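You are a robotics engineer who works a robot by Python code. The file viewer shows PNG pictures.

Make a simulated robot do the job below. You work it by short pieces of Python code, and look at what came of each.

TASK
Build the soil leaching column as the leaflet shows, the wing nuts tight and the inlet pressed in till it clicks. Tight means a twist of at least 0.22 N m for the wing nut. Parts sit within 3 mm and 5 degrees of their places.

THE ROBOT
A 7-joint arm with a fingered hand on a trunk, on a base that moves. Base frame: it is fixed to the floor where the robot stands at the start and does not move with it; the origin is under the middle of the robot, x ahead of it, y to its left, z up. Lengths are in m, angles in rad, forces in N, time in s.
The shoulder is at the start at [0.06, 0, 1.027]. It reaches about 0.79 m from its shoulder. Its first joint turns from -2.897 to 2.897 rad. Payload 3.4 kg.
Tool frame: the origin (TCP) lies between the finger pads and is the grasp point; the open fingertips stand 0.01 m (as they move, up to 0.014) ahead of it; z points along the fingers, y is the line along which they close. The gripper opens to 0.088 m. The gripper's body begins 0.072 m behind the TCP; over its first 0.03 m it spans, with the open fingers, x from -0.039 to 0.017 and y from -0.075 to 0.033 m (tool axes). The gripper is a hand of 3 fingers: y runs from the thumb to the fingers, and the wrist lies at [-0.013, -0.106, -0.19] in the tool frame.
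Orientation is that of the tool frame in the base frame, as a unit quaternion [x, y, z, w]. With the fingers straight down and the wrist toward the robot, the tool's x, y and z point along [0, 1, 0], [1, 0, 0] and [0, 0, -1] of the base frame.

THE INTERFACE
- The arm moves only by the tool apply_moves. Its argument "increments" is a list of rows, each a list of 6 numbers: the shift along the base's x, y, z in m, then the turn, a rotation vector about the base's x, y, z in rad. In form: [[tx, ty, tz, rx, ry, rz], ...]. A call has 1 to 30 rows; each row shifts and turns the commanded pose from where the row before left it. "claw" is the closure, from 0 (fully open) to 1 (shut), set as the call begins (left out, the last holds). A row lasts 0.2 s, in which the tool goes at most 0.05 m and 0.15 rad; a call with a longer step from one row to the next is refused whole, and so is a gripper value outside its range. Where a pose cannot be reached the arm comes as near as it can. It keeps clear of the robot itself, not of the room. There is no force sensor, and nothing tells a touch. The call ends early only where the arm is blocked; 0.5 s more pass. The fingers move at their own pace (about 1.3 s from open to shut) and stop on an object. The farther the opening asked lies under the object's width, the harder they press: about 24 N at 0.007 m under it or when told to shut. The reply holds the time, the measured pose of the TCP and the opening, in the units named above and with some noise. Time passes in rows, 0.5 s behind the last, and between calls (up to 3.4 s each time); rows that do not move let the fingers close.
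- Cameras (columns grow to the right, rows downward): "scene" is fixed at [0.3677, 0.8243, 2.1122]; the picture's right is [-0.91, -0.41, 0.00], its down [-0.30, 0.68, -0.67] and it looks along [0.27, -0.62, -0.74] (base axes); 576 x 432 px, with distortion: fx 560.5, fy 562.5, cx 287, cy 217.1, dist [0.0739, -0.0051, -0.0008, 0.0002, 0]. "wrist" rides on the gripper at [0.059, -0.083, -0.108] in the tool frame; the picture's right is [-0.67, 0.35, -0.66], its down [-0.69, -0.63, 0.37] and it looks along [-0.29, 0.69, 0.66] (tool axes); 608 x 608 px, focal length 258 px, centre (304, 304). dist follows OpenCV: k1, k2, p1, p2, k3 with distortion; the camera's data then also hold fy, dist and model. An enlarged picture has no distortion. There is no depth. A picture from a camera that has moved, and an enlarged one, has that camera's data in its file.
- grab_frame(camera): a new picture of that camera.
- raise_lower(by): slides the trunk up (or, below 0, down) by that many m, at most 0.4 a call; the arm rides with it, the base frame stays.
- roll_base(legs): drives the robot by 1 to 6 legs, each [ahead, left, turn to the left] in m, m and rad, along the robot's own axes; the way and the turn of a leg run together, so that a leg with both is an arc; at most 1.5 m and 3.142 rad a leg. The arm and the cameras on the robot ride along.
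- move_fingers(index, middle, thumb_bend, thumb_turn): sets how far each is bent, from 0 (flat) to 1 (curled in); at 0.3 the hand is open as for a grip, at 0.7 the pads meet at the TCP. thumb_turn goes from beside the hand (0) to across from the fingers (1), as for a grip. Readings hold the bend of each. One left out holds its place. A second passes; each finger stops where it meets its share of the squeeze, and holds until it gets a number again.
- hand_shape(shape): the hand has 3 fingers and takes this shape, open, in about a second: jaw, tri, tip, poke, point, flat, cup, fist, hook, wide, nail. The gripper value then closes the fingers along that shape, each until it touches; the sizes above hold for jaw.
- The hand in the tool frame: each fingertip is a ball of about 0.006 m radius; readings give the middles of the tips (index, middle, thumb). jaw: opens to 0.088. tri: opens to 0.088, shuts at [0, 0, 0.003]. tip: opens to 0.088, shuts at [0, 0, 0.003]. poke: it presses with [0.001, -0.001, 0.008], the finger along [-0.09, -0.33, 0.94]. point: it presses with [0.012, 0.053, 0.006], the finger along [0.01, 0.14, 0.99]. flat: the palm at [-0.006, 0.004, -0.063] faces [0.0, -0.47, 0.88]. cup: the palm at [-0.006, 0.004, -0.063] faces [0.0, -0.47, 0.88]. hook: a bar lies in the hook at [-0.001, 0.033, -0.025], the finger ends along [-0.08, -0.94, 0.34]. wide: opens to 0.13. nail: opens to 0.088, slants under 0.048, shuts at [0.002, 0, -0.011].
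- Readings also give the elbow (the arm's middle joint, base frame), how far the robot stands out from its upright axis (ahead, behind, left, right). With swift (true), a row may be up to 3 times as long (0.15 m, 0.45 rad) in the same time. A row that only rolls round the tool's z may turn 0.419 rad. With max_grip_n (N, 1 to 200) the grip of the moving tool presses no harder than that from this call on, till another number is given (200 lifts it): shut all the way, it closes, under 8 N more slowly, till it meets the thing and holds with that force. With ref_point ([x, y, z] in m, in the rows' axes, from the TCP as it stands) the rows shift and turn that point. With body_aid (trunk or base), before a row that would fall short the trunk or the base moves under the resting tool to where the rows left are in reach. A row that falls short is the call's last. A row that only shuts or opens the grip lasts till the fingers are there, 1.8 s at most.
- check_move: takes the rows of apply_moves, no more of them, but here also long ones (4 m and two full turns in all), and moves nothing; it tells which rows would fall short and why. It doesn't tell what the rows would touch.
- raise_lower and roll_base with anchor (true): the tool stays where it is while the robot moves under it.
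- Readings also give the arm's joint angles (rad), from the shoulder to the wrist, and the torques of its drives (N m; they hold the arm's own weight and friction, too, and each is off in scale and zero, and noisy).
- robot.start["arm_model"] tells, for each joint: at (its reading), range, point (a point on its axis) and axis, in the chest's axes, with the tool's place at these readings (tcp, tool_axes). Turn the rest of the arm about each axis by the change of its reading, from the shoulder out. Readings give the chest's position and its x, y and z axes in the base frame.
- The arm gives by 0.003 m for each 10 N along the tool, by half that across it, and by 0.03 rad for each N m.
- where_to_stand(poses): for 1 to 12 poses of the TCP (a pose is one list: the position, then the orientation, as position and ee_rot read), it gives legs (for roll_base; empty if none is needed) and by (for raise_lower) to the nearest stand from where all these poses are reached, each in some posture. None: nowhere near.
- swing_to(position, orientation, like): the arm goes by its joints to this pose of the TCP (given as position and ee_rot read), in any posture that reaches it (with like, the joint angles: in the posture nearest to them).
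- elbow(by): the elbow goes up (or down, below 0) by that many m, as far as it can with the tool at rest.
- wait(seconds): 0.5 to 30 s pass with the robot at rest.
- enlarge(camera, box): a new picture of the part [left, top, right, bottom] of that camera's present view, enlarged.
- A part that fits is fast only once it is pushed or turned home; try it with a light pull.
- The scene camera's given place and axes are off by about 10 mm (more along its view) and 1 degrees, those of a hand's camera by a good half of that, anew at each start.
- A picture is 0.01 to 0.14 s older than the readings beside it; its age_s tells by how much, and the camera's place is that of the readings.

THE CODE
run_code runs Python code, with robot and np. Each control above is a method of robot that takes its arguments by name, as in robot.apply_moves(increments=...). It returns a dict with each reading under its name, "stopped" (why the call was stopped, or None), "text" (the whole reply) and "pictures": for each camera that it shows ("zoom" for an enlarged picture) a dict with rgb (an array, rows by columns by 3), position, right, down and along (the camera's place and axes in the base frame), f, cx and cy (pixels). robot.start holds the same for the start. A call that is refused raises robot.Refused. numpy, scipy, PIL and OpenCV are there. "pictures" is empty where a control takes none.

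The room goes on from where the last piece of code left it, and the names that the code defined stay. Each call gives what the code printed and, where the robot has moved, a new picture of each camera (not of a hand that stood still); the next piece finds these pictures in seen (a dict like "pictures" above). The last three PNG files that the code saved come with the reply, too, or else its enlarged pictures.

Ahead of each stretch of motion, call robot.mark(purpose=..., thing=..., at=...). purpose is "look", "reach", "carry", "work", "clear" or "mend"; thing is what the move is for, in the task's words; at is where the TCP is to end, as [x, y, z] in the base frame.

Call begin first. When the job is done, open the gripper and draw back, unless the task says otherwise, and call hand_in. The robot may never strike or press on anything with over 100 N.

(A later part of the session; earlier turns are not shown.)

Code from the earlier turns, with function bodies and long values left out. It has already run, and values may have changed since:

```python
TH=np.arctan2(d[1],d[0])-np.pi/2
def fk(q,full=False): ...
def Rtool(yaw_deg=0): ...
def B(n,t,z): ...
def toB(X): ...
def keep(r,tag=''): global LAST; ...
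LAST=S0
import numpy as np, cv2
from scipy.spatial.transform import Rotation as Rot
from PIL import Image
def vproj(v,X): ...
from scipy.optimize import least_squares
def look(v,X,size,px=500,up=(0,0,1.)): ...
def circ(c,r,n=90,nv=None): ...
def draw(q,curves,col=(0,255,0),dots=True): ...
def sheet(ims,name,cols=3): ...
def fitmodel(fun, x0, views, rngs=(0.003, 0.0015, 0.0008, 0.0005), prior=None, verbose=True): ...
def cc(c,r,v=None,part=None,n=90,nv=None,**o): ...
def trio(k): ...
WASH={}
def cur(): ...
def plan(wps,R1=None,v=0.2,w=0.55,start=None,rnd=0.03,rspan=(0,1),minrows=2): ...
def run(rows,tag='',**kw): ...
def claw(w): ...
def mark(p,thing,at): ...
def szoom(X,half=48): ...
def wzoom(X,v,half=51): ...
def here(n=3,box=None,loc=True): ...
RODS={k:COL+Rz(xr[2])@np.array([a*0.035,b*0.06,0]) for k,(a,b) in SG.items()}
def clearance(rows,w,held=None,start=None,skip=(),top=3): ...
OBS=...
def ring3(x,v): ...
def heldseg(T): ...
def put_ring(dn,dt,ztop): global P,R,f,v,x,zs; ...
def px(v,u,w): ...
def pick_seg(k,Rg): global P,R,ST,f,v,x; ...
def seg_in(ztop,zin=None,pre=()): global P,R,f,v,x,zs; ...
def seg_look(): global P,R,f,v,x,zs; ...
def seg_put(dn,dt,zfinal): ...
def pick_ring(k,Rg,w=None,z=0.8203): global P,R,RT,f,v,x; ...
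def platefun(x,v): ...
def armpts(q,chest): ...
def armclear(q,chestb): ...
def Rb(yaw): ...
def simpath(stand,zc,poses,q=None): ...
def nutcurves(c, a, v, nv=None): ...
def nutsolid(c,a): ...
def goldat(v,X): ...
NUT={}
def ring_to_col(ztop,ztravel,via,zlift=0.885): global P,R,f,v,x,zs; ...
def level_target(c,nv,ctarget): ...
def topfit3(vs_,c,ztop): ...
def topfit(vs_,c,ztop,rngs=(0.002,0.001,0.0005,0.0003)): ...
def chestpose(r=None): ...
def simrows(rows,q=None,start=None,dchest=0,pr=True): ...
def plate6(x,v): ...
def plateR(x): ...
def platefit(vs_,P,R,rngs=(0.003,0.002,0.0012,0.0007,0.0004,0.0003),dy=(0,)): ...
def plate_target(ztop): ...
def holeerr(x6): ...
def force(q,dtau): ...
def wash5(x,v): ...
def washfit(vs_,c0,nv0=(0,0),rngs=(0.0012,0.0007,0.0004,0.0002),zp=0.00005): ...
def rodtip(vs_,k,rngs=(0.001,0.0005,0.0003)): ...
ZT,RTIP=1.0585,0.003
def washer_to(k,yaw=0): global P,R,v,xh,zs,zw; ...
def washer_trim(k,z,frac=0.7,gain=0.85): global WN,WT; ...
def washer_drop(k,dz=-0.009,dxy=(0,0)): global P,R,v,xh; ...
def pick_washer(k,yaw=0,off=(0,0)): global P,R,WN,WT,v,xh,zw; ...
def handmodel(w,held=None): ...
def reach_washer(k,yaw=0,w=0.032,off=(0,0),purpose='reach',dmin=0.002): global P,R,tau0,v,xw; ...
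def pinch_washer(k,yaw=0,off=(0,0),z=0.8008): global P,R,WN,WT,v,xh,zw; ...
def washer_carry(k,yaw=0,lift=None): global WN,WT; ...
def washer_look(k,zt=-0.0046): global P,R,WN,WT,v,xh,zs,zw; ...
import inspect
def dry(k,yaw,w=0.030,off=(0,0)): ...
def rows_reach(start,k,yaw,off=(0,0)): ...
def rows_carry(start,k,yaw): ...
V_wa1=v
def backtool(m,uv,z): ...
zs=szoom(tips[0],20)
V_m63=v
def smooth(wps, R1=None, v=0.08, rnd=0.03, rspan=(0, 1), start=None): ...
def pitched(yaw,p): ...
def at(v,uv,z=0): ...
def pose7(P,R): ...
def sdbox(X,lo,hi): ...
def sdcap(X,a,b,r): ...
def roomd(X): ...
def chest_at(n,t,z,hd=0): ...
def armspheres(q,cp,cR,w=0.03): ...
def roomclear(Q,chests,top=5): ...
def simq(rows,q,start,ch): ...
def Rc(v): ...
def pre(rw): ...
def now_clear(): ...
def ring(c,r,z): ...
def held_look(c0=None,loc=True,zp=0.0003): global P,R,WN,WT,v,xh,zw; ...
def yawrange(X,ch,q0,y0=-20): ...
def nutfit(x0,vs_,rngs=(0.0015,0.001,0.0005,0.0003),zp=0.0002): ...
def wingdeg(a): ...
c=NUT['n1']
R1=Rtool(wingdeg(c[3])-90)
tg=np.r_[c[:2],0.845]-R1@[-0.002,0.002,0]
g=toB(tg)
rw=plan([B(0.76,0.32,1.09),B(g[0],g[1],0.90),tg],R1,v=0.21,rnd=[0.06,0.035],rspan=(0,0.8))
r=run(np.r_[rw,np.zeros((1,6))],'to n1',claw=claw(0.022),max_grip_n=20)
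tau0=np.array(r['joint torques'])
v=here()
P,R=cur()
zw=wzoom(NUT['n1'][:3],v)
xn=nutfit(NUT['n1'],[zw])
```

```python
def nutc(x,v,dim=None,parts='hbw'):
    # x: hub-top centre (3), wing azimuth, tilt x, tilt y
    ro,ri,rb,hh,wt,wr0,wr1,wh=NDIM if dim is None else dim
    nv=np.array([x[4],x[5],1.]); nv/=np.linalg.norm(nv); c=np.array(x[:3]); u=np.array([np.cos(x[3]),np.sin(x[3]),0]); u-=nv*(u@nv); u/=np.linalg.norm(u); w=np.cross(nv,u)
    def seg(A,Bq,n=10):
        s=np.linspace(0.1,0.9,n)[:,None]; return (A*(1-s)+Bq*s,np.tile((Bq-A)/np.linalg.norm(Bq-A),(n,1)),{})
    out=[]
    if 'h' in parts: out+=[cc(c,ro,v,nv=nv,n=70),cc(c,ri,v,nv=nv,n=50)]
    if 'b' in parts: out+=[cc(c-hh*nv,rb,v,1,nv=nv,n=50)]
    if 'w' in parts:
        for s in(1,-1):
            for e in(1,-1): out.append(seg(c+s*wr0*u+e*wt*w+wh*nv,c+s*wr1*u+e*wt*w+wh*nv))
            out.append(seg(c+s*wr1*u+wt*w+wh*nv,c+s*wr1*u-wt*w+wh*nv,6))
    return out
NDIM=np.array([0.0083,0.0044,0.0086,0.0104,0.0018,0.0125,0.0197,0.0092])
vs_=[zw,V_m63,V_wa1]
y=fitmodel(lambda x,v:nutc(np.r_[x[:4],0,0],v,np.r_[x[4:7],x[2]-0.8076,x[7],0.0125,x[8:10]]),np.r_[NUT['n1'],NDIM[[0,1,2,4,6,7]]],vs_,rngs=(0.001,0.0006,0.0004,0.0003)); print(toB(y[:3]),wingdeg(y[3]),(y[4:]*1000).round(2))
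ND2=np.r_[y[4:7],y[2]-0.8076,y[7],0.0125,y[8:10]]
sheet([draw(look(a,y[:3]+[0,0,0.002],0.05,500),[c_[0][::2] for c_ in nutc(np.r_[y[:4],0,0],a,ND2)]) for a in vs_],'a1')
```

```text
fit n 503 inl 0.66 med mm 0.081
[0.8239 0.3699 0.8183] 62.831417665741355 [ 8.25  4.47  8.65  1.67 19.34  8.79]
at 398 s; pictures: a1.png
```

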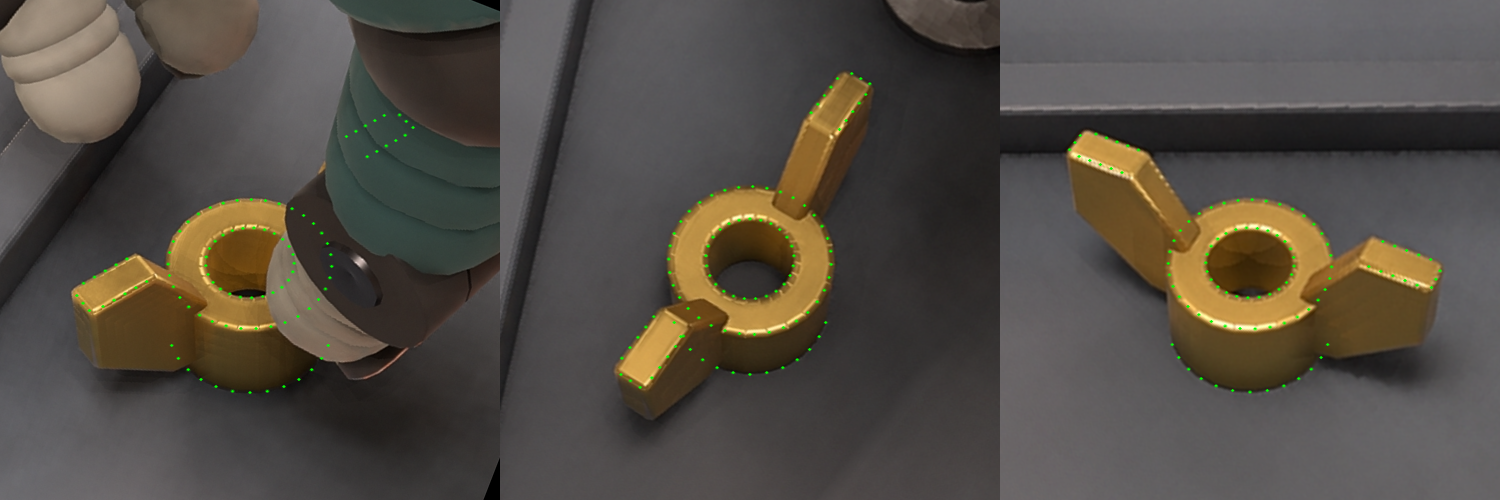

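```python
NDIM=ND2.copy(); NDIM[5]=0.014; NDIM[3]=0.0105; NUT['n1']=y[:4].copy(); NZ=0.8183
def nfit(x0,vs_,rngs=(0.0015,0.001,0.0005,0.0003),prior=(.01,.01,.0001,.3,.05,.05),parts='hbw'):
    return fitmodel(lambda x,v:nutc(x,v,None,parts),np.array(x0,float),vs_,rngs=rngs,prior=list(prior))
def nshow(x,vs_,size=0.06,px=500,extra=()):
    return [draw(look(a,x[:3]+[0,0,0.0],size,px),[c_[0][::3] for c_ in nutc(x,a)]+list(extra)) for a in vs_]
tg=np.r_[y[:2],0.8172]-R1@[-0.002,0.002,0]
r=run(np.r_[plan([tg+[0,0,0.012],tg],R1,v=0.05,rnd=0.005),np.zeros((1,6))],'down'); print('F',force(r['joint angles'],np.array(r['joint torques'])-tau0),r['fingertips'])
r=run([[0]*6]*2,'grip',claw=1.0,max_grip_n=16); print(r['fingertips'])
v=here(); P,R=cur(); zw=wzoom(y[:3],v); xn=nfit(np.r_[y[:4],0,0],[zw],rngs=(0.003,0.002,0.001,0.0005,0.0003),prior=(.01,.01,.00003,.3,.02,.02)); print(toB(xn[:3]),wingdeg(xn[3]),xn[4:],'in tool',R.T@(xn[:3]-P))
sheet(nshow(xn,[zw],px=700),'a1')
```

```text
down stop: None t 399.9 TCPb [0.8229 0.3707 0.8176] rot(deg) [  0.03  -0.16 -26.83] w 0.0231 q [-1.105, 1.098, -0.93, 1.906, 1.426, 0.218, -0.246]
F [-0.798  -0.9429  0.9424] [[0.0054, 0.0167, 0.0029], [-0.0096, 0.0171, 0.003], [-0.0005, -0.0172, 0.0017]]
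grip stop: None t 401.1 TCPb [0.8232 0.3709 0.8173] rot(deg) [  0.03  -0.16 -26.83] w 0.0104 q [-1.105, 1.098, -0.93, 1.904, 1.426, 0.22, -0.244]
[[0.0054, 0.009, 0.0029], [-0.0101, 0.0105, 0.0029], [0.0007, -0.0113, 0.002]]
loc: lms 52 edge pts 12 med 0.39 dev mm [1.0952 0.1859 0.991 ] mrad [ 0.1667 -0.3545 -0.2352]
vision TCPb [0.8243 0.3722 0.8177] rot [ -0.03  -0.03 -26.76] reading-vision mm [-1.0493 -1.2919 -0.3755]
torques [0.97, -10.72, -3.29, -2.34, 0.1, -0.53, 0.0] chest [0.3007 0.305  1.1004]
  fit n 128 inl 0.59 med mm 0.119
[0.8231 0.3693 0.8183] 58.06627624139119 [-0.1754  0.0934] in tool [-0.0031  0.0003 -0.0006]
at 401 s; pictures: scene, wrist, a1.png
```

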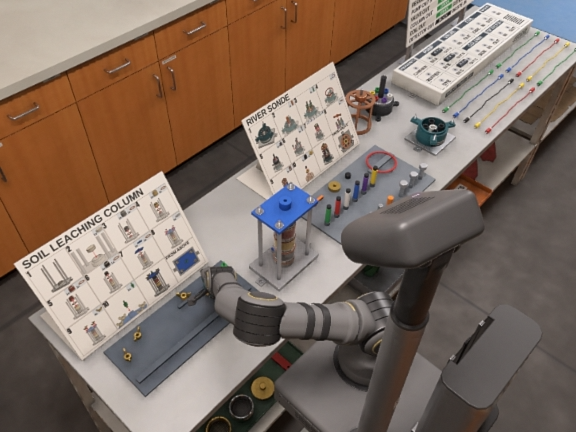

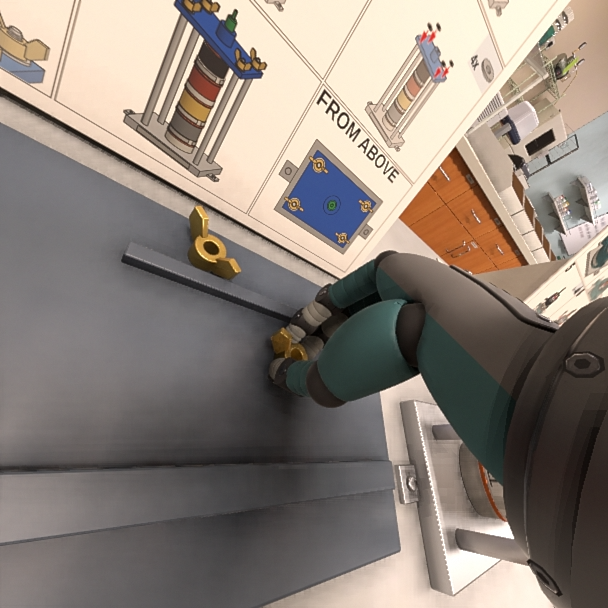

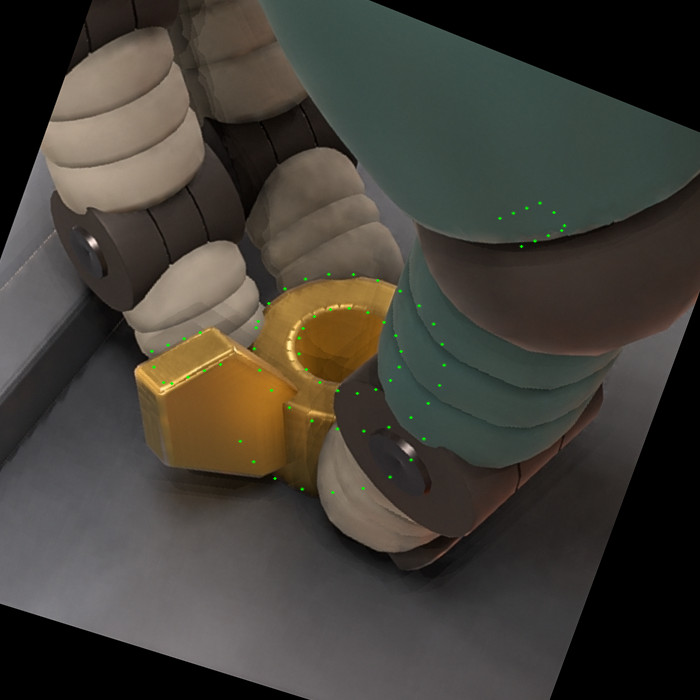

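```python
def nframe(x):
    nv=np.array([x[4],x[5],1.]); nv/=np.linalg.norm(nv); u=np.array([np.cos(x[3]),np.sin(x[3]),0]); u-=nv*(u@nv); u/=np.linalg.norm(u); return np.array(x[:3]),np.array([u,np.cross(nv,u),nv]).T
def pick3(q,uv,x,plane):
    c,F=nframe(x); o=F.T@(q['o']-c); d=F.T@q['R']@np.array([(uv[0]-q['cx'])/q['f'],(uv[1]-q['cy'])/q['f'],1]); return ((o+d*(plane-o[1])/d[1])*1000).round(1)
x0=np.r_[y[:4],0,0]; q=look(V_wa1,y[:3]+[0,0,0.002],0.05,1000); c,F=nframe(x0); side=np.sign((F.T@(q['o']-c))[1]); print(side)
g=[(c+F@[a,side*0.002,b])[None] for a in np.arange(-0.02,0.0201,0.002) for b in np.arange(-0.01,0.0101,0.002)]
Image.fromarray(draw(q,g)).save('a1.png')
Image.fromarray(look(zw,y[:3]+[0,0,0.002]+R@[0.006,0,0],0.04,1000)['rgb']).save('a2.png')
```

```text
1.0
at 401 s; pictures: a1.png, a2.png
```

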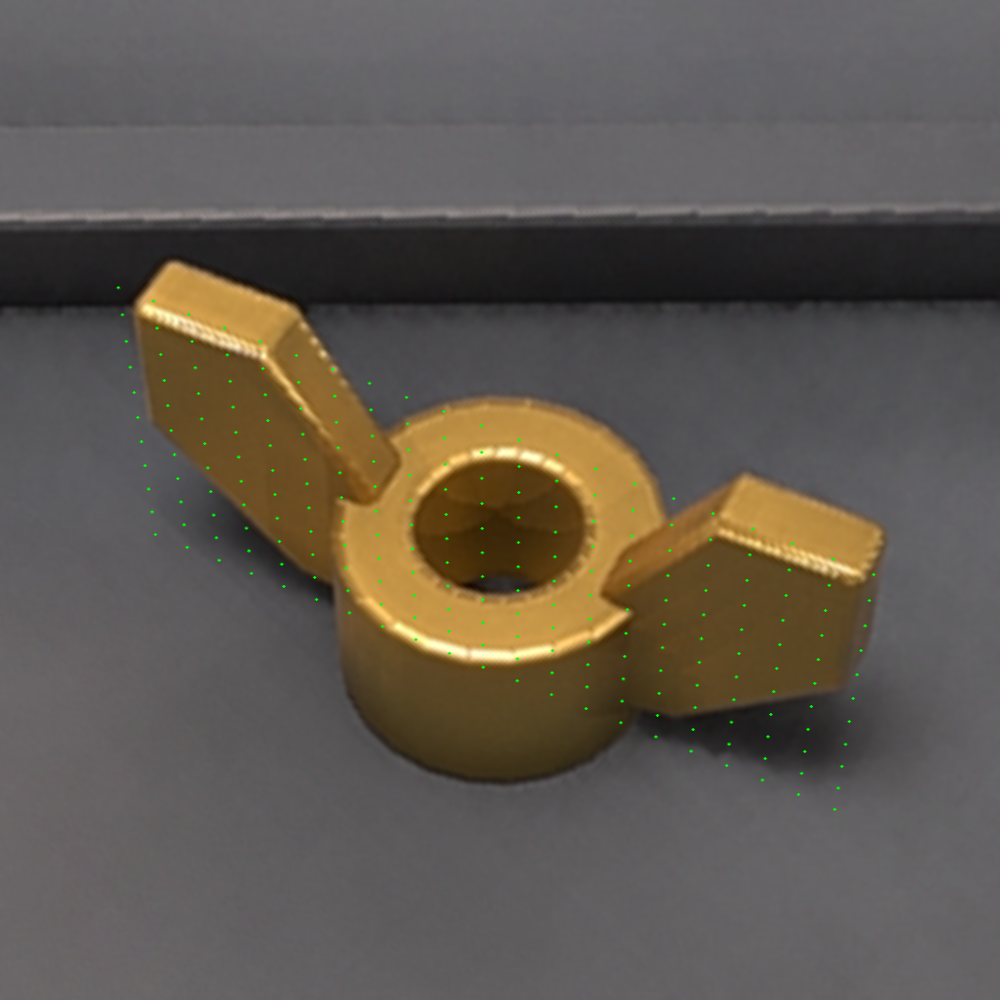

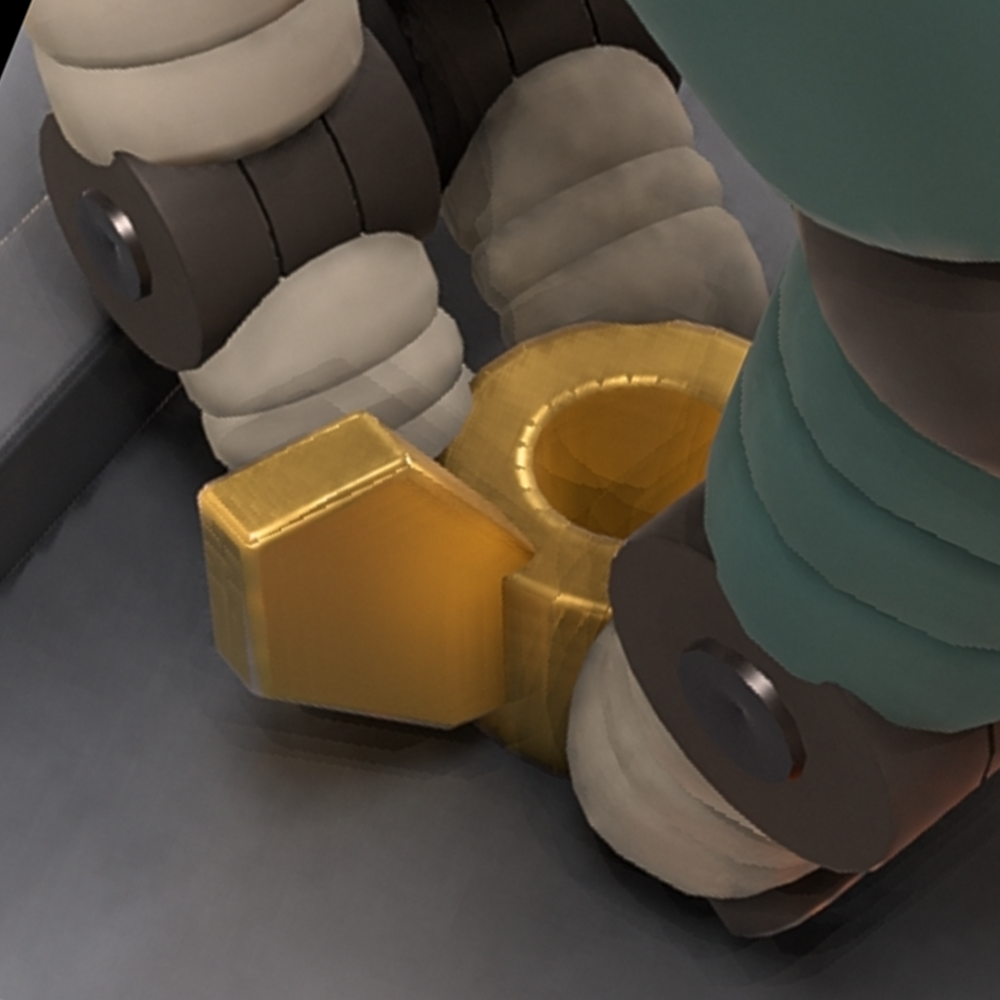

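```python
for uv in ((718,532),(862,582),(840,688),(680,715),(606,596),(143,315),(266,358),(152,420),(302,570),(368,503)): print(uv,pick3(q,uv,x0,0.0019))
```

```text
(718, 532) [-12.3   1.9   8.7]
(862, 582) [-19.5   1.9   9. ]
(840, 688) [-19.2   1.9   0.3]
(680, 715) [-11.2   1.9  -7.3]
(606, 596) [-6.8  1.9  0.3]
(143, 315) [18.8  1.9  8.5]
(266, 358) [11.8  1.9  8.8]
(152, 420) [19.2  1.9  0.1]
(302, 570) [10.8  1.9 -7.9]
(368, 503) [6.5 1.9 0.3]
at 401 s; pictures: none, as the robot has not moved
```

```python
NDIM[5]=0.012
def nutheld(x,v):
    c,F=nframe(x); Rt=v['Rt']; s=np.sign(F[:,0]@Rt[:,0]); e=np.sign(F[:,1]@(v['o']-c))
    def pt(r,w,z): return c+F@[s*r*1e-3,e*w*1e-3,z*1e-3]
    def seg(A,Bq,n=14,a=0.12,b=0.88):
        t=np.linspace(a,b,n)[:,None]; return (A*(1-t)+Bq*t,np.tile((Bq-A)/np.linalg.norm(Bq-A),(n,1)),{})
    out=[seg(pt(12,1.75,8.8),pt(19.3,1.75,8.8)),seg(pt(12,-1.8,8.85),pt(19.3,-1.8,8.85)),seg(pt(19.4,1.8,8.8),pt(19.4,-1.8,8.8),6),seg(pt(19.4,-1.85,8.8),pt(19.4,-1.85,0.2)),
         seg(pt(19.3,1.85,0.1),pt(11,1.85,-7.7),18),seg(pt(6.5,1.8,0.2),pt(12,1.8,8.8))]
    for r_,a0,a1,n in ((NDIM[0],80,172,24),(NDIM[1],-5,172,36)):
        a=np.radians(np.linspace(a0,a1,n))[:,None]; ex=s*F[:,0]; ey=-e*F[:,1]
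        out.append((c+r_*(np.cos(a)*ex+np.sin(a)*ey),-np.sin(a)*ex+np.cos(a)*ey,{}))
    return out
def held_nut(x0,zp=0.0003,rngs=(0.002,0.0012,0.0007,0.0004,0.0003),newpic=True):
    global zw,xn,NT,NF
    P,R=cur()
    if newpic: zw=wzoom(np.array(x0[:3])+R@[0.004,0,0],v,45)
    zw['Rt']=R; xn=fitmodel(nutheld,np.array(x0,float),[zw],rngs=rngs,prior=[.01,.01,zp,.3,.3,.3]); c,F=nframe(xn); NT=R.T@(c-P); NF=R.T@F
    print('nut top',toB(c),'wing',wingdeg(xn[3]).round(1),'tilt deg',np.degrees(toB(F[:,2])[:2]).round(1),'in tool mm',(NT*1000).round(2),'axis',NF[:,2].round(3))
    return draw(look(zw,c+R@[0.004,0,0],0.05,700),[c_[0][::2] for c_ in nutheld(xn,zw)])
def pose_to_x(c,F): return np.r_[c,np.arctan2(F[1,0],F[0,0]),F[0,2]/F[2,2],F[1,2]/F[2,2]]
ims=[held_nut(np.r_[y[:4],0,0],rngs=(0.003,0.002,0.0012,0.0007,0.0004,0.0003),newpic=False)]
sheet(ims,'a1')
```

```text
fit n 145 inl 0.77 med mm 0.055
nut top [0.8232 0.3701 0.8199] wing 67.0 tilt deg [ 1.  -2.2] in tool mm [-2.31 -0.05 -2.2 ] axis [-0.026  0.034 -0.999]
at 401 s; pictures: a1.png
```

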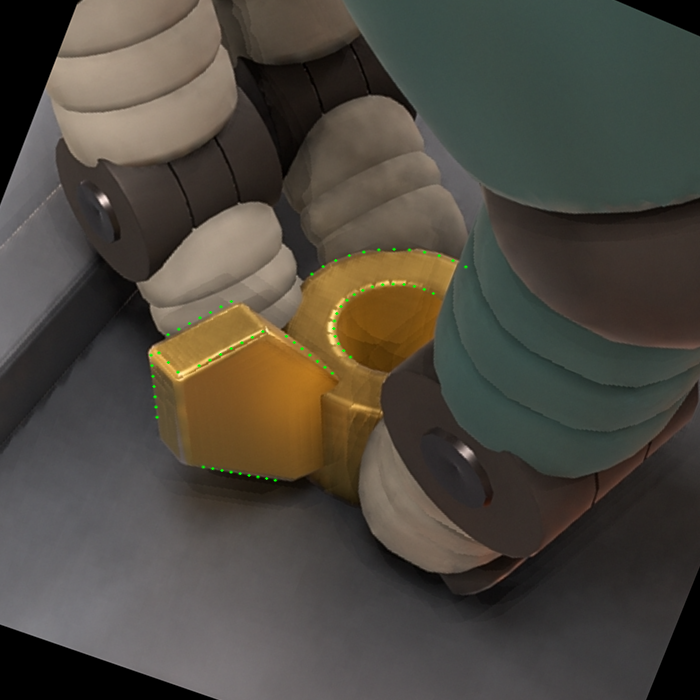

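```python
q=look(zw,y[:3]+[0,0,0.002]+R@[0.006,0,0],0.04,1000)
PTS=np.array([(19.2,1.7,8.75),(12,1.7,8.75),(19.3,-1.75,8.8),(12,-1.8,8.8),(19.3,1.9,0.2),(11,1.9,-7.7),(6.5,1.9,0.2),(8.3,1.9,0)])*1e-3
UV=np.array([(250,542),(406,458),(203,490),(364,413),(260,695),(450,729),(533,551),(506,575)])
def pnp(q,UV,x0,idx=None,zp=0.001):
    Rt=cur()[1]; Pt=PTS if idx is None else PTS[idx]
    def res(x):
        c,F=nframe(x); s=np.sign(F[:,0]@Rt[:,0]); e=np.sign(F[:,1]@(q['o']-c)); return np.r_[((vproj(q,c+(Pt*[s,e,1])@F.T)[0]-UV)/3).ravel(),(x[2]-x0[2])/zp]
    s=least_squares(res,x0,x_scale=[.001,.001,.001,.05,.05,.05]); c,F=nframe(s.x); print(toB(c),wingdeg(s.x[3]).round(1),np.degrees(toB(F[:,2])[:2]).round(1),(s.fun[:-1]*3).round(0)); return s.x
xp=pnp(q,UV,np.r_[y[:4],0,0])
ims=[held_nut(xp,rngs=(0.0004,0.0003,0.0002),newpic=False)]
ims.append(draw(look(zw,xp[:3]+R@[0.004,0,0],0.05,700),[c_[0][::2] for c_ in nutheld(xp,zw)]))
sheet(ims,'a1')
```

```text
[0.8238 0.3686 0.8179] 64.3 [ 1.7 -0. ] [-1.  1.  4.  4. -4. -2. -3. -5.  6. -1.  0. -1.  3.  3. -6.  1.]
  fit n 144 inl 0.75 med mm 0.038
nut top [0.8242 0.3685 0.8178] wing 66.3 tilt deg [ 3.4 -0.8] in tool mm [-3.34  1.59 -0.14] axis [ 0.014  0.06  -0.998]
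at 401 s; pictures: a1.png
```

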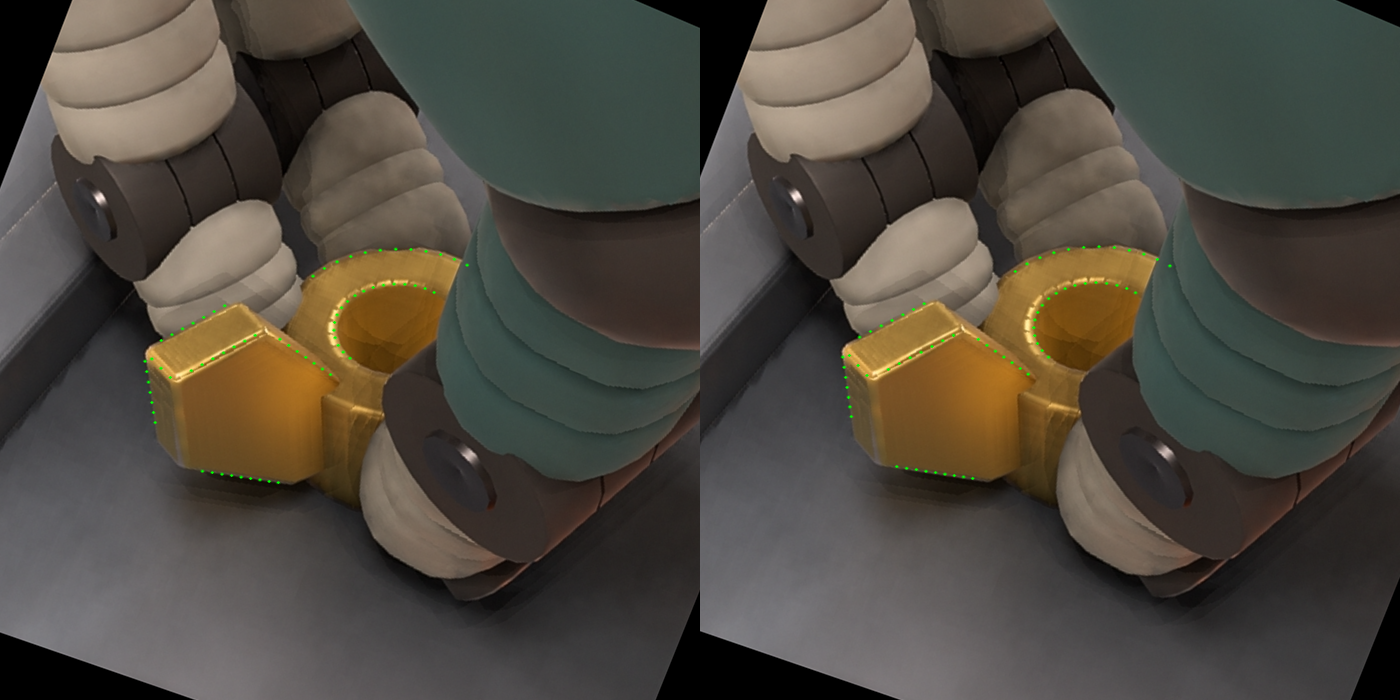

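```python
for k in [k for k in OBS if k.startswith('n1')]: OBS.pop(k)
c,F=nframe(xp); P,R=cur(); NT=R.T@(c+[0,0,0.0002]-P); NF=R.T@F; print(NT)
def rows_nut(start,k,yaw,zb=0.004,v=0.2,R1=None):
    P,R=start; p=toB(P); R1=Rtool(yaw) if R1 is None else R1; tg=RODS[k]+[0,0,ZT+zb+0.0105]-R1@NT; g=toB(tg)
    return plan([B(p[0],p[1],0.88),B(0.785,max(0.325,min(p[1],0.36)),1.10),B(g[0],g[1],1.10),tg],R1,v=v,w=0.7,start=start,rnd=[0.03,0.06,0.02],rspan=(0.15,0.92))
def rows_twist(start,c,deg,dz=0,step=20,ease=True):
    # turn about the upright through c; negative = clockwise from above
    P,R=start; n=int(np.ceil(abs(deg)/step))+(1 if ease else 0); wgt=np.ones(n)
    if ease and n>2: wgt[0]=wgt[-1]=0.5
    wgt/=wgt.sum(); out=[]; d=P-c
    for a in wgt:
        Rz=Rot.from_rotvec([0,0,np.radians(deg)*a]).as_matrix(); d2=Rz@d; out.append(np.r_[d2-d+[0,0,dz*a],0,0,np.radians(deg)*a]); d=d2
    return np.array(out)
ch=chestpose()
for k,y0 in (('NL',60),('NL',100),('FL',90),('NR',90),('FR',70)):
    st=cur(); rw=rows_nut(st,k,y0); print(k,y0,end=' '); clearance(rw,0.012,skip=(k,)); Q,st,e=simq(rw,np.array(LAST['joint angles']),st,ch); print('   ',Q[-1].round(2),round(e,4))
    tw=rows_twist(st,RODS[k],-280,step=10,ease=False); q=Q[-1]
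    for i in range(0,28,4):
        Q,st,e=simq(tw[i:i+4],q,st,ch); dq=np.abs(np.diff(np.r_[[q],Q],axis=0)).max(); q=Q[-1]; print('   ',y0-10*(i+4),q.round(2),round(e,4),round(dq,2),toB(ch[1]@fk(q,True)[2][3]+ch[0]).round(2))
```

```text
[-0.0034  0.0012 -0.0004]
NL 60 clear: [('bar11', 2, 'index', 0), ('bar10', 2, 'index', 0), ('bar12', 2, 'index', 0)] rows 17
    [-1.66 -0.25 -2.07  1.85  0.47  1.17 -1.69] 0.0
    20 [-1.52  0.28 -2.11  2.14  0.97  0.95 -1.44] 0.0 0.14 [0.39 0.36 1.36]
    -20 [-1.51  0.74 -2.07  2.26  1.08  0.82 -0.75] 0.0 0.21 [0.4  0.46 1.3 ]
    -60 [-1.35  1.18 -1.98  2.13  0.94  1.04  0.15] 0.0 0.23 [0.45 0.52 1.21]
    -100 [-1.1   1.39 -1.95  1.84  0.79  1.46  0.86] 0.0 0.2 [0.51 0.51 1.16]
    -140 [-0.81  1.43 -1.92  1.51  0.75  1.92  1.43] 0.0 0.15 [0.56 0.46 1.15]
    -180 [-0.57  0.98 -1.38  1.27  0.51  2.01  2.36] 0.0237 0.27 [0.57 0.39 1.24]
    -220 [-0.35  0.83 -1.14  1.27  0.71  2.01  3.  ] 0.0539 0.25 [0.56 0.34 1.27]
NL 100 clear: [('bar11', 2, 'index', 0), ('bar10', 2, 'index', 0), ('bar12', 2, 'index', 0)] rows 23
    [-0.26  0.56 -0.97  1.52  0.84  1.85 -2.52] 0.0
    60 [-0.53  0.31 -1.2   1.85  0.93  1.43 -2.01] 0.0 0.14 [0.46 0.32 1.35]
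    20 [-0.64 -0.26 -1.    2.14  0.34  0.69 -0.98] 0.0 0.33 [0.34 0.25 1.36]
    -20 [-0.05 -0.27 -0.25  2.26 -0.27  0.51  0.31] 0.0 0.36 [0.32 0.29 1.36]
    -60 [ 0.16 -0.13  0.16  2.13 -0.69  0.89  1.4 ] 0.0 0.34 [0.36 0.31 1.36]
    -100 [ 0.14  0.14  0.22  1.84 -0.67  1.38  2.  ] 0.0 0.18 [0.43 0.3  1.35]
    -140 [ 0.14  0.39  0.15  1.51 -0.46  1.76  2.47] 0.0 0.12 [0.49 0.29 1.33]
    -180 [ 0.19  0.54  0.05  1.28 -0.13  1.96  2.97] 0.0 0.13 [0.52 0.27 1.31]
FL 90 clear: [('bar11', 2, 'index', 0), ('bar10', 2, 'index', 0), ('bar12', 2, 'index', 0)] rows 21
    [-0.13  0.74 -0.9   1.22  1.05  1.86 -2.26] 0.0
    50 [-0.42  0.51 -1.1   1.64  1.12  1.4  -1.82] 0.0 0.13 [0.5  0.33 1.32]
    10 [-0.98  0.34 -1.49  1.93  1.01  0.84 -1.18] 0.0 0.19 [0.44 0.36 1.34]
    -30 [-1.23  0.77 -1.75  1.98  0.99  0.78 -0.36] 0.0 0.22 [0.46 0.46 1.29]
    -70 [-1.1   1.19 -1.81  1.77  0.85  1.13  0.5 ] 0.0 0.23 [0.5 0.5 1.2]
    -110 [-0.83  1.34 -1.82  1.38  0.76  1.63  1.18] 0.0 0.18 [0.56 0.46 1.17]
    -150 [-0.49  1.22 -1.57  0.92  0.67  2.01  1.91] 0.0245 0.25 [0.6  0.38 1.19]
    -190 [ 0.11  1.19 -0.65  0.15  0.54  2.01  3.  ] 0.1726 0.28 [0.61 0.25 1.17]
NR 90 clear: [('bar11', 2, 'index', 0), ('bar10', 2, 'index', 0), ('bar12', 2, 'index', 0)] rows 21
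    [-1.85 -0.87 -2.04  1.17 -0.14  1.72 -1.89] 0.0
    50 [-1.54 -0.6  -2.    1.57  0.11  1.21 -1.5 ] 0.0 0.13 [0.38 0.14 1.31]
    10 [-1.27 -0.2  -1.91  1.92  0.44  0.78 -1.14] 0.0 0.12 [0.37 0.23 1.35]
    -30 [-1.14  0.36 -1.86  2.08  0.77  0.62 -0.64] 0.0 0.18 [0.43 0.36 1.35]
    -70 [-0.98  0.92 -1.81  1.99  0.78  0.86  0.18] 0.0 0.21 [0.51 0.45 1.26]
    -110 [-0.74  1.23 -1.8   1.68  0.7   1.33  0.9 ] 0.0 0.2 [0.57 0.44 1.2 ]
    -150 [-0.43  1.31 -1.77  1.29  0.7   1.85  1.5 ] 0.0 0.16 [0.6  0.37 1.18]
    -190 [-0.06  1.01 -1.16  0.92  0.47  2.01  2.4 ] 0.0459 0.27 [0.59 0.28 1.23]
FR 70 clear: [('bar11', 2, 'index', 0), ('bar10', 3, 'index', 0), ('bar12', 3, 'index', 0)] rows 18
    [ 0.22  0.88 -0.89  0.98  1.19  1.87 -2.1 ] 0.0
    30 [-0.11  0.64 -1.09  1.49  1.23  1.4  -1.7 ] 0.0 0.15 [0.53 0.29 1.3 ]
    -10 [-0.56  0.57 -1.4   1.78  1.17  0.92 -1.1 ] 0.0 0.18 [0.5  0.35 1.32]
    -50 [-0.79  0.92 -1.67  1.79  1.05  0.88 -0.22] 0.0 0.24 [0.53 0.42 1.26]
    -90 [-0.66  1.26 -1.78  1.52  0.88  1.25  0.64] 0.0 0.23 [0.58 0.42 1.19]
    -130 [-0.35  1.34 -1.79  1.03  0.82  1.78  1.35] 0.0 0.19 [0.61 0.35 1.17]
    -170 [ 0.23  1.26 -1.38  0.13  0.84  2.01  2.29] 0.1244 0.33 [0.59 0.21 1.18]
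    -210 [ 0.34  1.22 -1.18  0.13  0.99  2.01  2.95] 0.1752 0.27 [0.58 0.18 1.18]
at 401 s; pictures: none, as the robot has not moved
```

```python
def nut_carry(k,yaw):
    global v
    st=cur(); up=np.array([[0,0,0.006,0,0,0],[0,0,0.014,0,0,0]]); st2=(st[0]+[0,0,0.02],st[1])
    rw=rows_nut(st2,k,yaw); d=clearance(rw,0.012,start=st2,skip=(k,),held=[(*(NT+[0.016*s,0,-0.004]),0.006) for s in (1,-1)]+[(*(NT+[0,0,0.005]),0.009)]); rw=np.r_[up,rw,np.zeros((1,6))]; simrows(rw); ck=robot.check_move(increments=rw[:30].tolist())['text'].split('\n')[0]; print(ck)
    if d>0.003 and ck.startswith('every') and len(rw)<=30:
        mark('carry','wing nut',RODS[k]+[0,0,1.068]); run(rw,'to '+k); nut_look(k)
def nut_look(k,zp=0.0002,scene=True):
    global v,P,R,zs,tau0
    v=here(); P,R=cur(); print(LAST['fingertips'])
    im=held_nut(pose_to_x(P+R@NT,R@NF),zp=zp,rngs=(0.0008,0.0005,0.0003,0.0002)); c,F=nframe(xn); b=c-0.0105*F[:,2]
    print('bottom err mm',(toB(b-RODS[k])[:2]*1000).round(2),'above tip',round((b[2]-ZT)*1000,2))
    ims=[im]
    if scene:
        zs=szoom(c,30); ims.append(draw(look(zs,c-[0,0,0.005],0.06,700),[c_[0][::3] for c_ in nutc(xn,zs)]+[circ(RODS[k]+[0,0,ZT],RTIP,16)]))
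    sheet(ims,'a1')
def nutheld(x,v):
    c,F=nframe(x); Rt=v['Rt']; s=np.sign(F[:,0]@Rt[:,0]); e=np.sign(F[:,1]@(v['o']-c))
    def pt(r,w,z): return c+F@[s*r*1e-3,e*w*1e-3,z*1e-3]
    def seg(A,Bq,n=14,a=0.12,b=0.88):
        t=np.linspace(a,b,n)[:,None]; return (A*(1-t)+Bq*t,np.tile((Bq-A)/np.linalg.norm(Bq-A),(n,1)),{})
    out=[seg(pt(12,1.6,8.8),pt(19.3,1.6,8.8)),seg(pt(12,-1.6,8.8),pt(19.3,-1.6,8.8)),seg(pt(19.3,1.6,8.8),pt(19.3,-1.6,8.8),6),seg(pt(19.35,-1.65,8.8),pt(19.35,-1.65,0.2)),
         seg(pt(19.3,1.7,0.1),pt(11,1.7,-7.7),18),seg(pt(6.5,1.7,0.2),pt(12,1.7,8.8))]
    for r_,a0,a1,n in ((NDIM[0]+0.00005,80,172,24),(NDIM[1]+0.0001,-5,172,36)):
        a=np.radians(np.linspace(a0,a1,n))[:,None]; ex=s*F[:,0]; ey=-e*F[:,1]
        out.append((c+r_*(np.cos(a)*ex+np.sin(a)*ey),-np.sin(a)*ex+np.cos(a)*ey,{}))
    return out
nut_carry('NL',80)
```

```text
clear: [('bar11', 18, 'index', 0), ('bar12', 18, 'index', 0), ('bar10', 18, 'index', 0)] rows 20
sim: q [-0.38  0.48 -1.11  1.68  0.94  1.69 -2.29] err 0.0 forearm (0.139, 'NL', 8) elbow [0.496 0.321 1.325] min|q6| 0.24 min q4 1.63
every row is in reach
to NL stop: None t 406.0 TCPb [0.7152 0.2063 1.075 ] rot(deg) [ 0.15  0.2  79.97] w 0.0073 q [-0.365, 0.478, -1.098, 1.66, 0.937, 1.7, -2.279]
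loc: lms 24 edge pts 75 med 0.29 dev mm [ 0.3468 -1.7913 -0.8386] mrad [ 1.9541 -0.7236 -0.2236]
vision TCPb [0.7171 0.206  1.0749] rot [-0.    0.14 80.05] reading-vision mm [-1.957   0.286   0.1463]
torques [0.01, -8.73, -1.94, -4.93, 0.24, 0.12, 0.09] chest [0.3007 0.3028 1.1008]
[[0.0048, 0.0052, 0.0018], [-0.0101, 0.0105, 0.0029], [-0.0005, -0.0095, 0.0016]]
  fit n 69 inl 0.74 med mm 0.074
nut top [0.7218 0.2062 1.0752] wing -15.5 tilt deg [-3.7  4.9] in tool mm [-4.59  1.03 -0.38] axis [ 0.08   0.071 -0.994]
bottom err mm [ 2.44 -4.31] above tip 6.29
at 406 s; pictures: scene, wrist, a1.png
```

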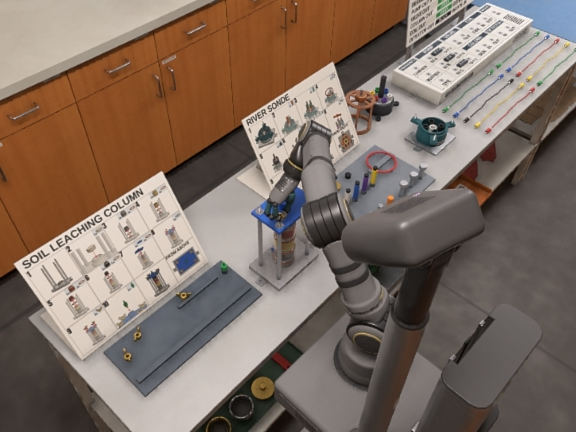

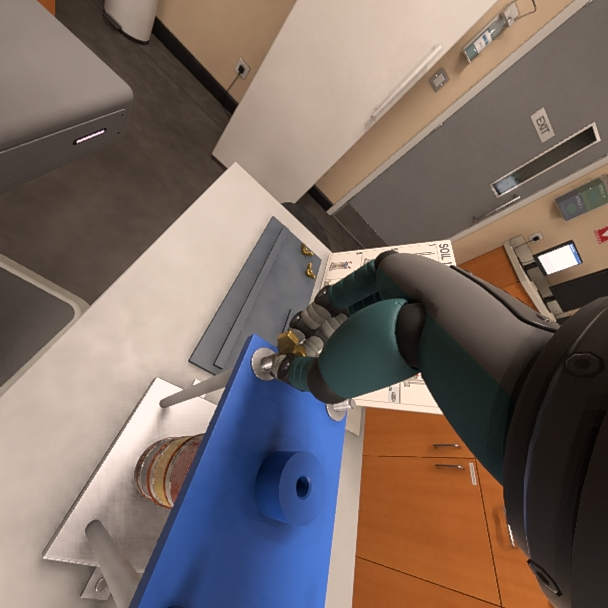

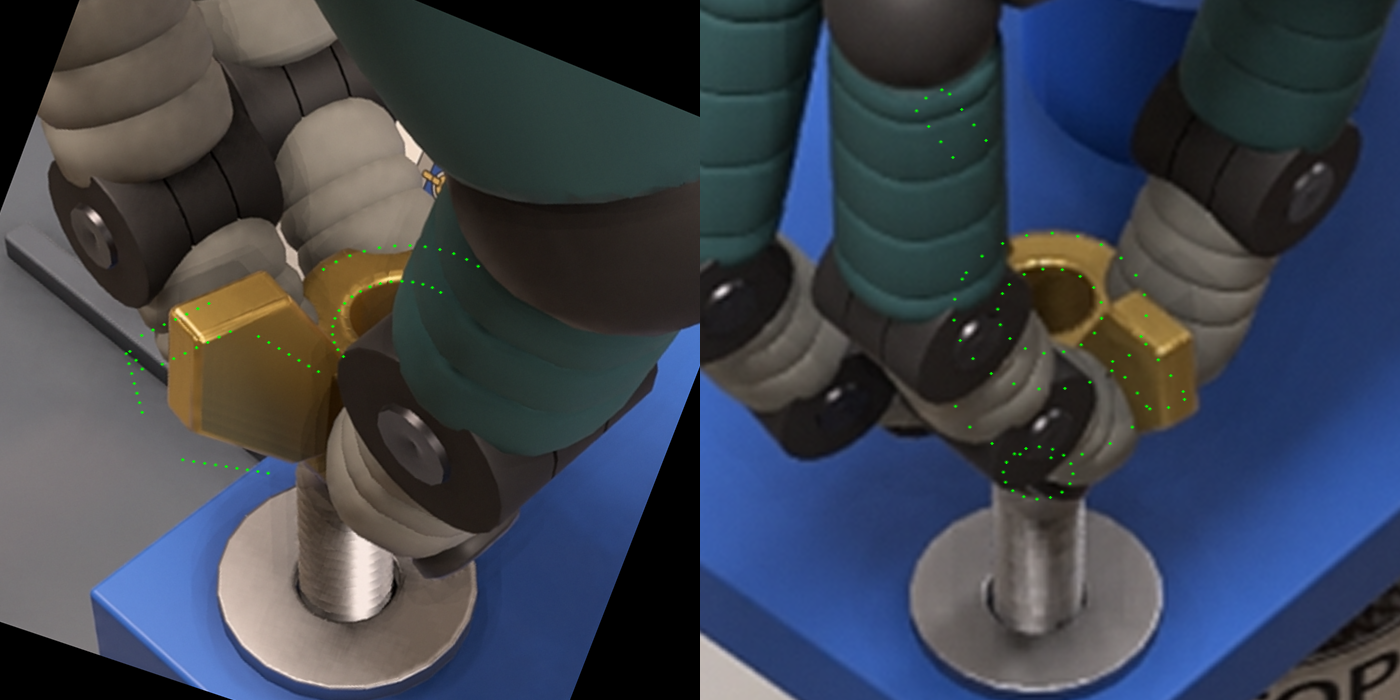

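```python
qw=look(zw,P+R@[0.003,0,0],0.04,900); qs=look(zs,P+R@[0.0,0,0],0.04,900)
sheet([qw['rgb'],qs['rgb']],'a1')
```

```text
at 406 s; pictures: a1.png
```

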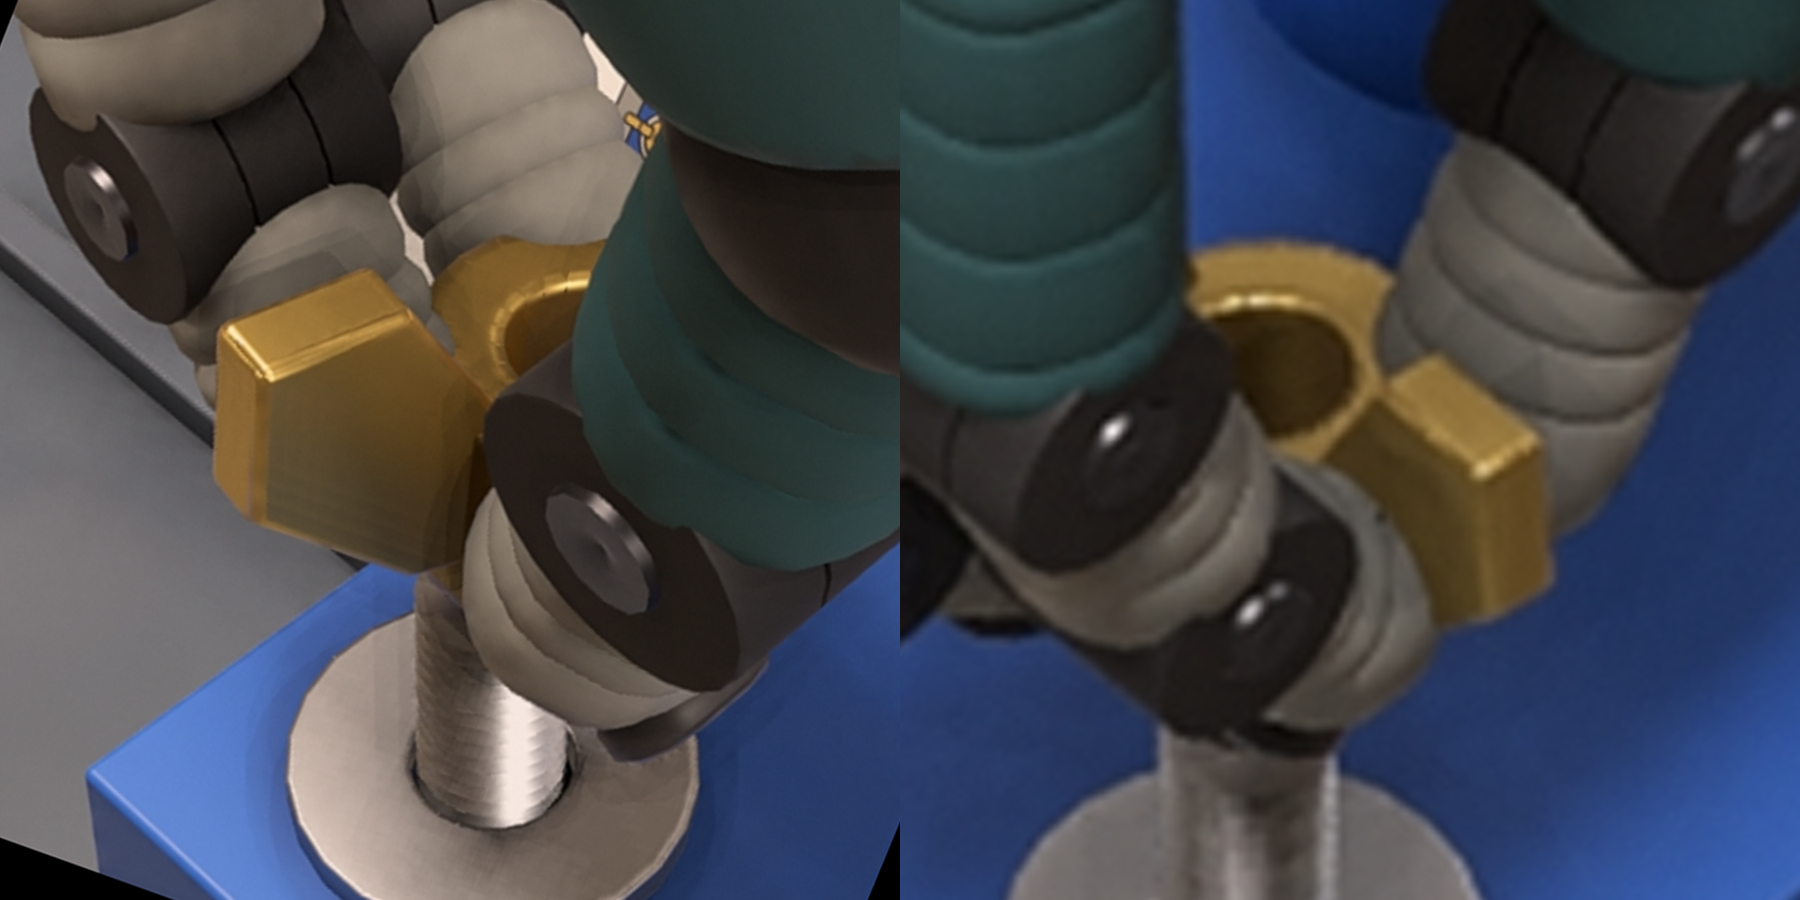

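```python
CN=dict(nto=(19.2,1.6,8.75),nti=(12,1.6,8.75),fto=(19.2,-1.6,8.75),fti=(12,-1.6,8.75),nlo=(19.3,1.7,0.2),nli=(11,1.7,-7.7),flo=(19.3,-1.7,0.2),foot=(6.5,1.7,0.2))
def pnp2(obs,x0,zp=0.003):
    # n = thumb side, f = finger side, the wing toward the tool's +x
    Rt=cur()[1]
    def res(x):
        c,F=nframe(x); s=np.sign(F[:,0]@Rt[:,0]); e=-np.sign(F[:,1]@Rt[:,1]); out=[[(x[2]-x0[2])/zp]]
        for q,d in obs:
            Pt=np.array([CN[k] for k in d])*1e-3; out.append(((vproj(q,c+(Pt*[s,e,1])@F.T)[0]-np.array(list(d.values())))/3).ravel())
        return np.concatenate(out)
    s=least_squares(res,x0,x_scale=[.001,.001,.001,.05,.05,.05]); c,F=nframe(s.x); print(toB(c),wingdeg(s.x[3]).round(1),np.degrees(toB(F[:,2])[:2]).round(1),(s.fun[1:]*3).round(0)); return s.x
xp=pnp2([(qw,dict(nto=(265,378),nti=(409,312),fto=(222,330),fti=(372,270),nlo=(262,522),nli=(413,574))),(qs,dict(fto=(578,478),fti=(488,385),nto=(638,437),nti=(540,353),flo=(590,615),nlo=(655,578)))],xn)
c,F=nframe(xp); print('in tool',R.T@(c-P),(R.T@F).round(3))
sheet([draw(a,[c_[0][::2] for c_ in nutc(xp,a)]+[circ(RODS['NL']+[0,0,ZT],RTIP,16),circ(RODS['NL']+[0,0,1.0418],0.012,40)]) for a in (qw,qs)],'a1')
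```

```text
[0.723  0.2055 1.0759] -10.4 [4.3 0.2] [-3. -1.  2.  4.  0.  0. -2.  1. -3.  1.  1. -0.  3. -4. -6.  0.  1.  3. -1. -1.  1. -3. -3. -2.]
in tool [-0.0059  0.0006 -0.0011] [[ 0.997  0.008 -0.073]
 [ 0.009 -1.     0.015]
 [-0.072 -0.016 -0.997]]
at 406 s; pictures: a1.png
```

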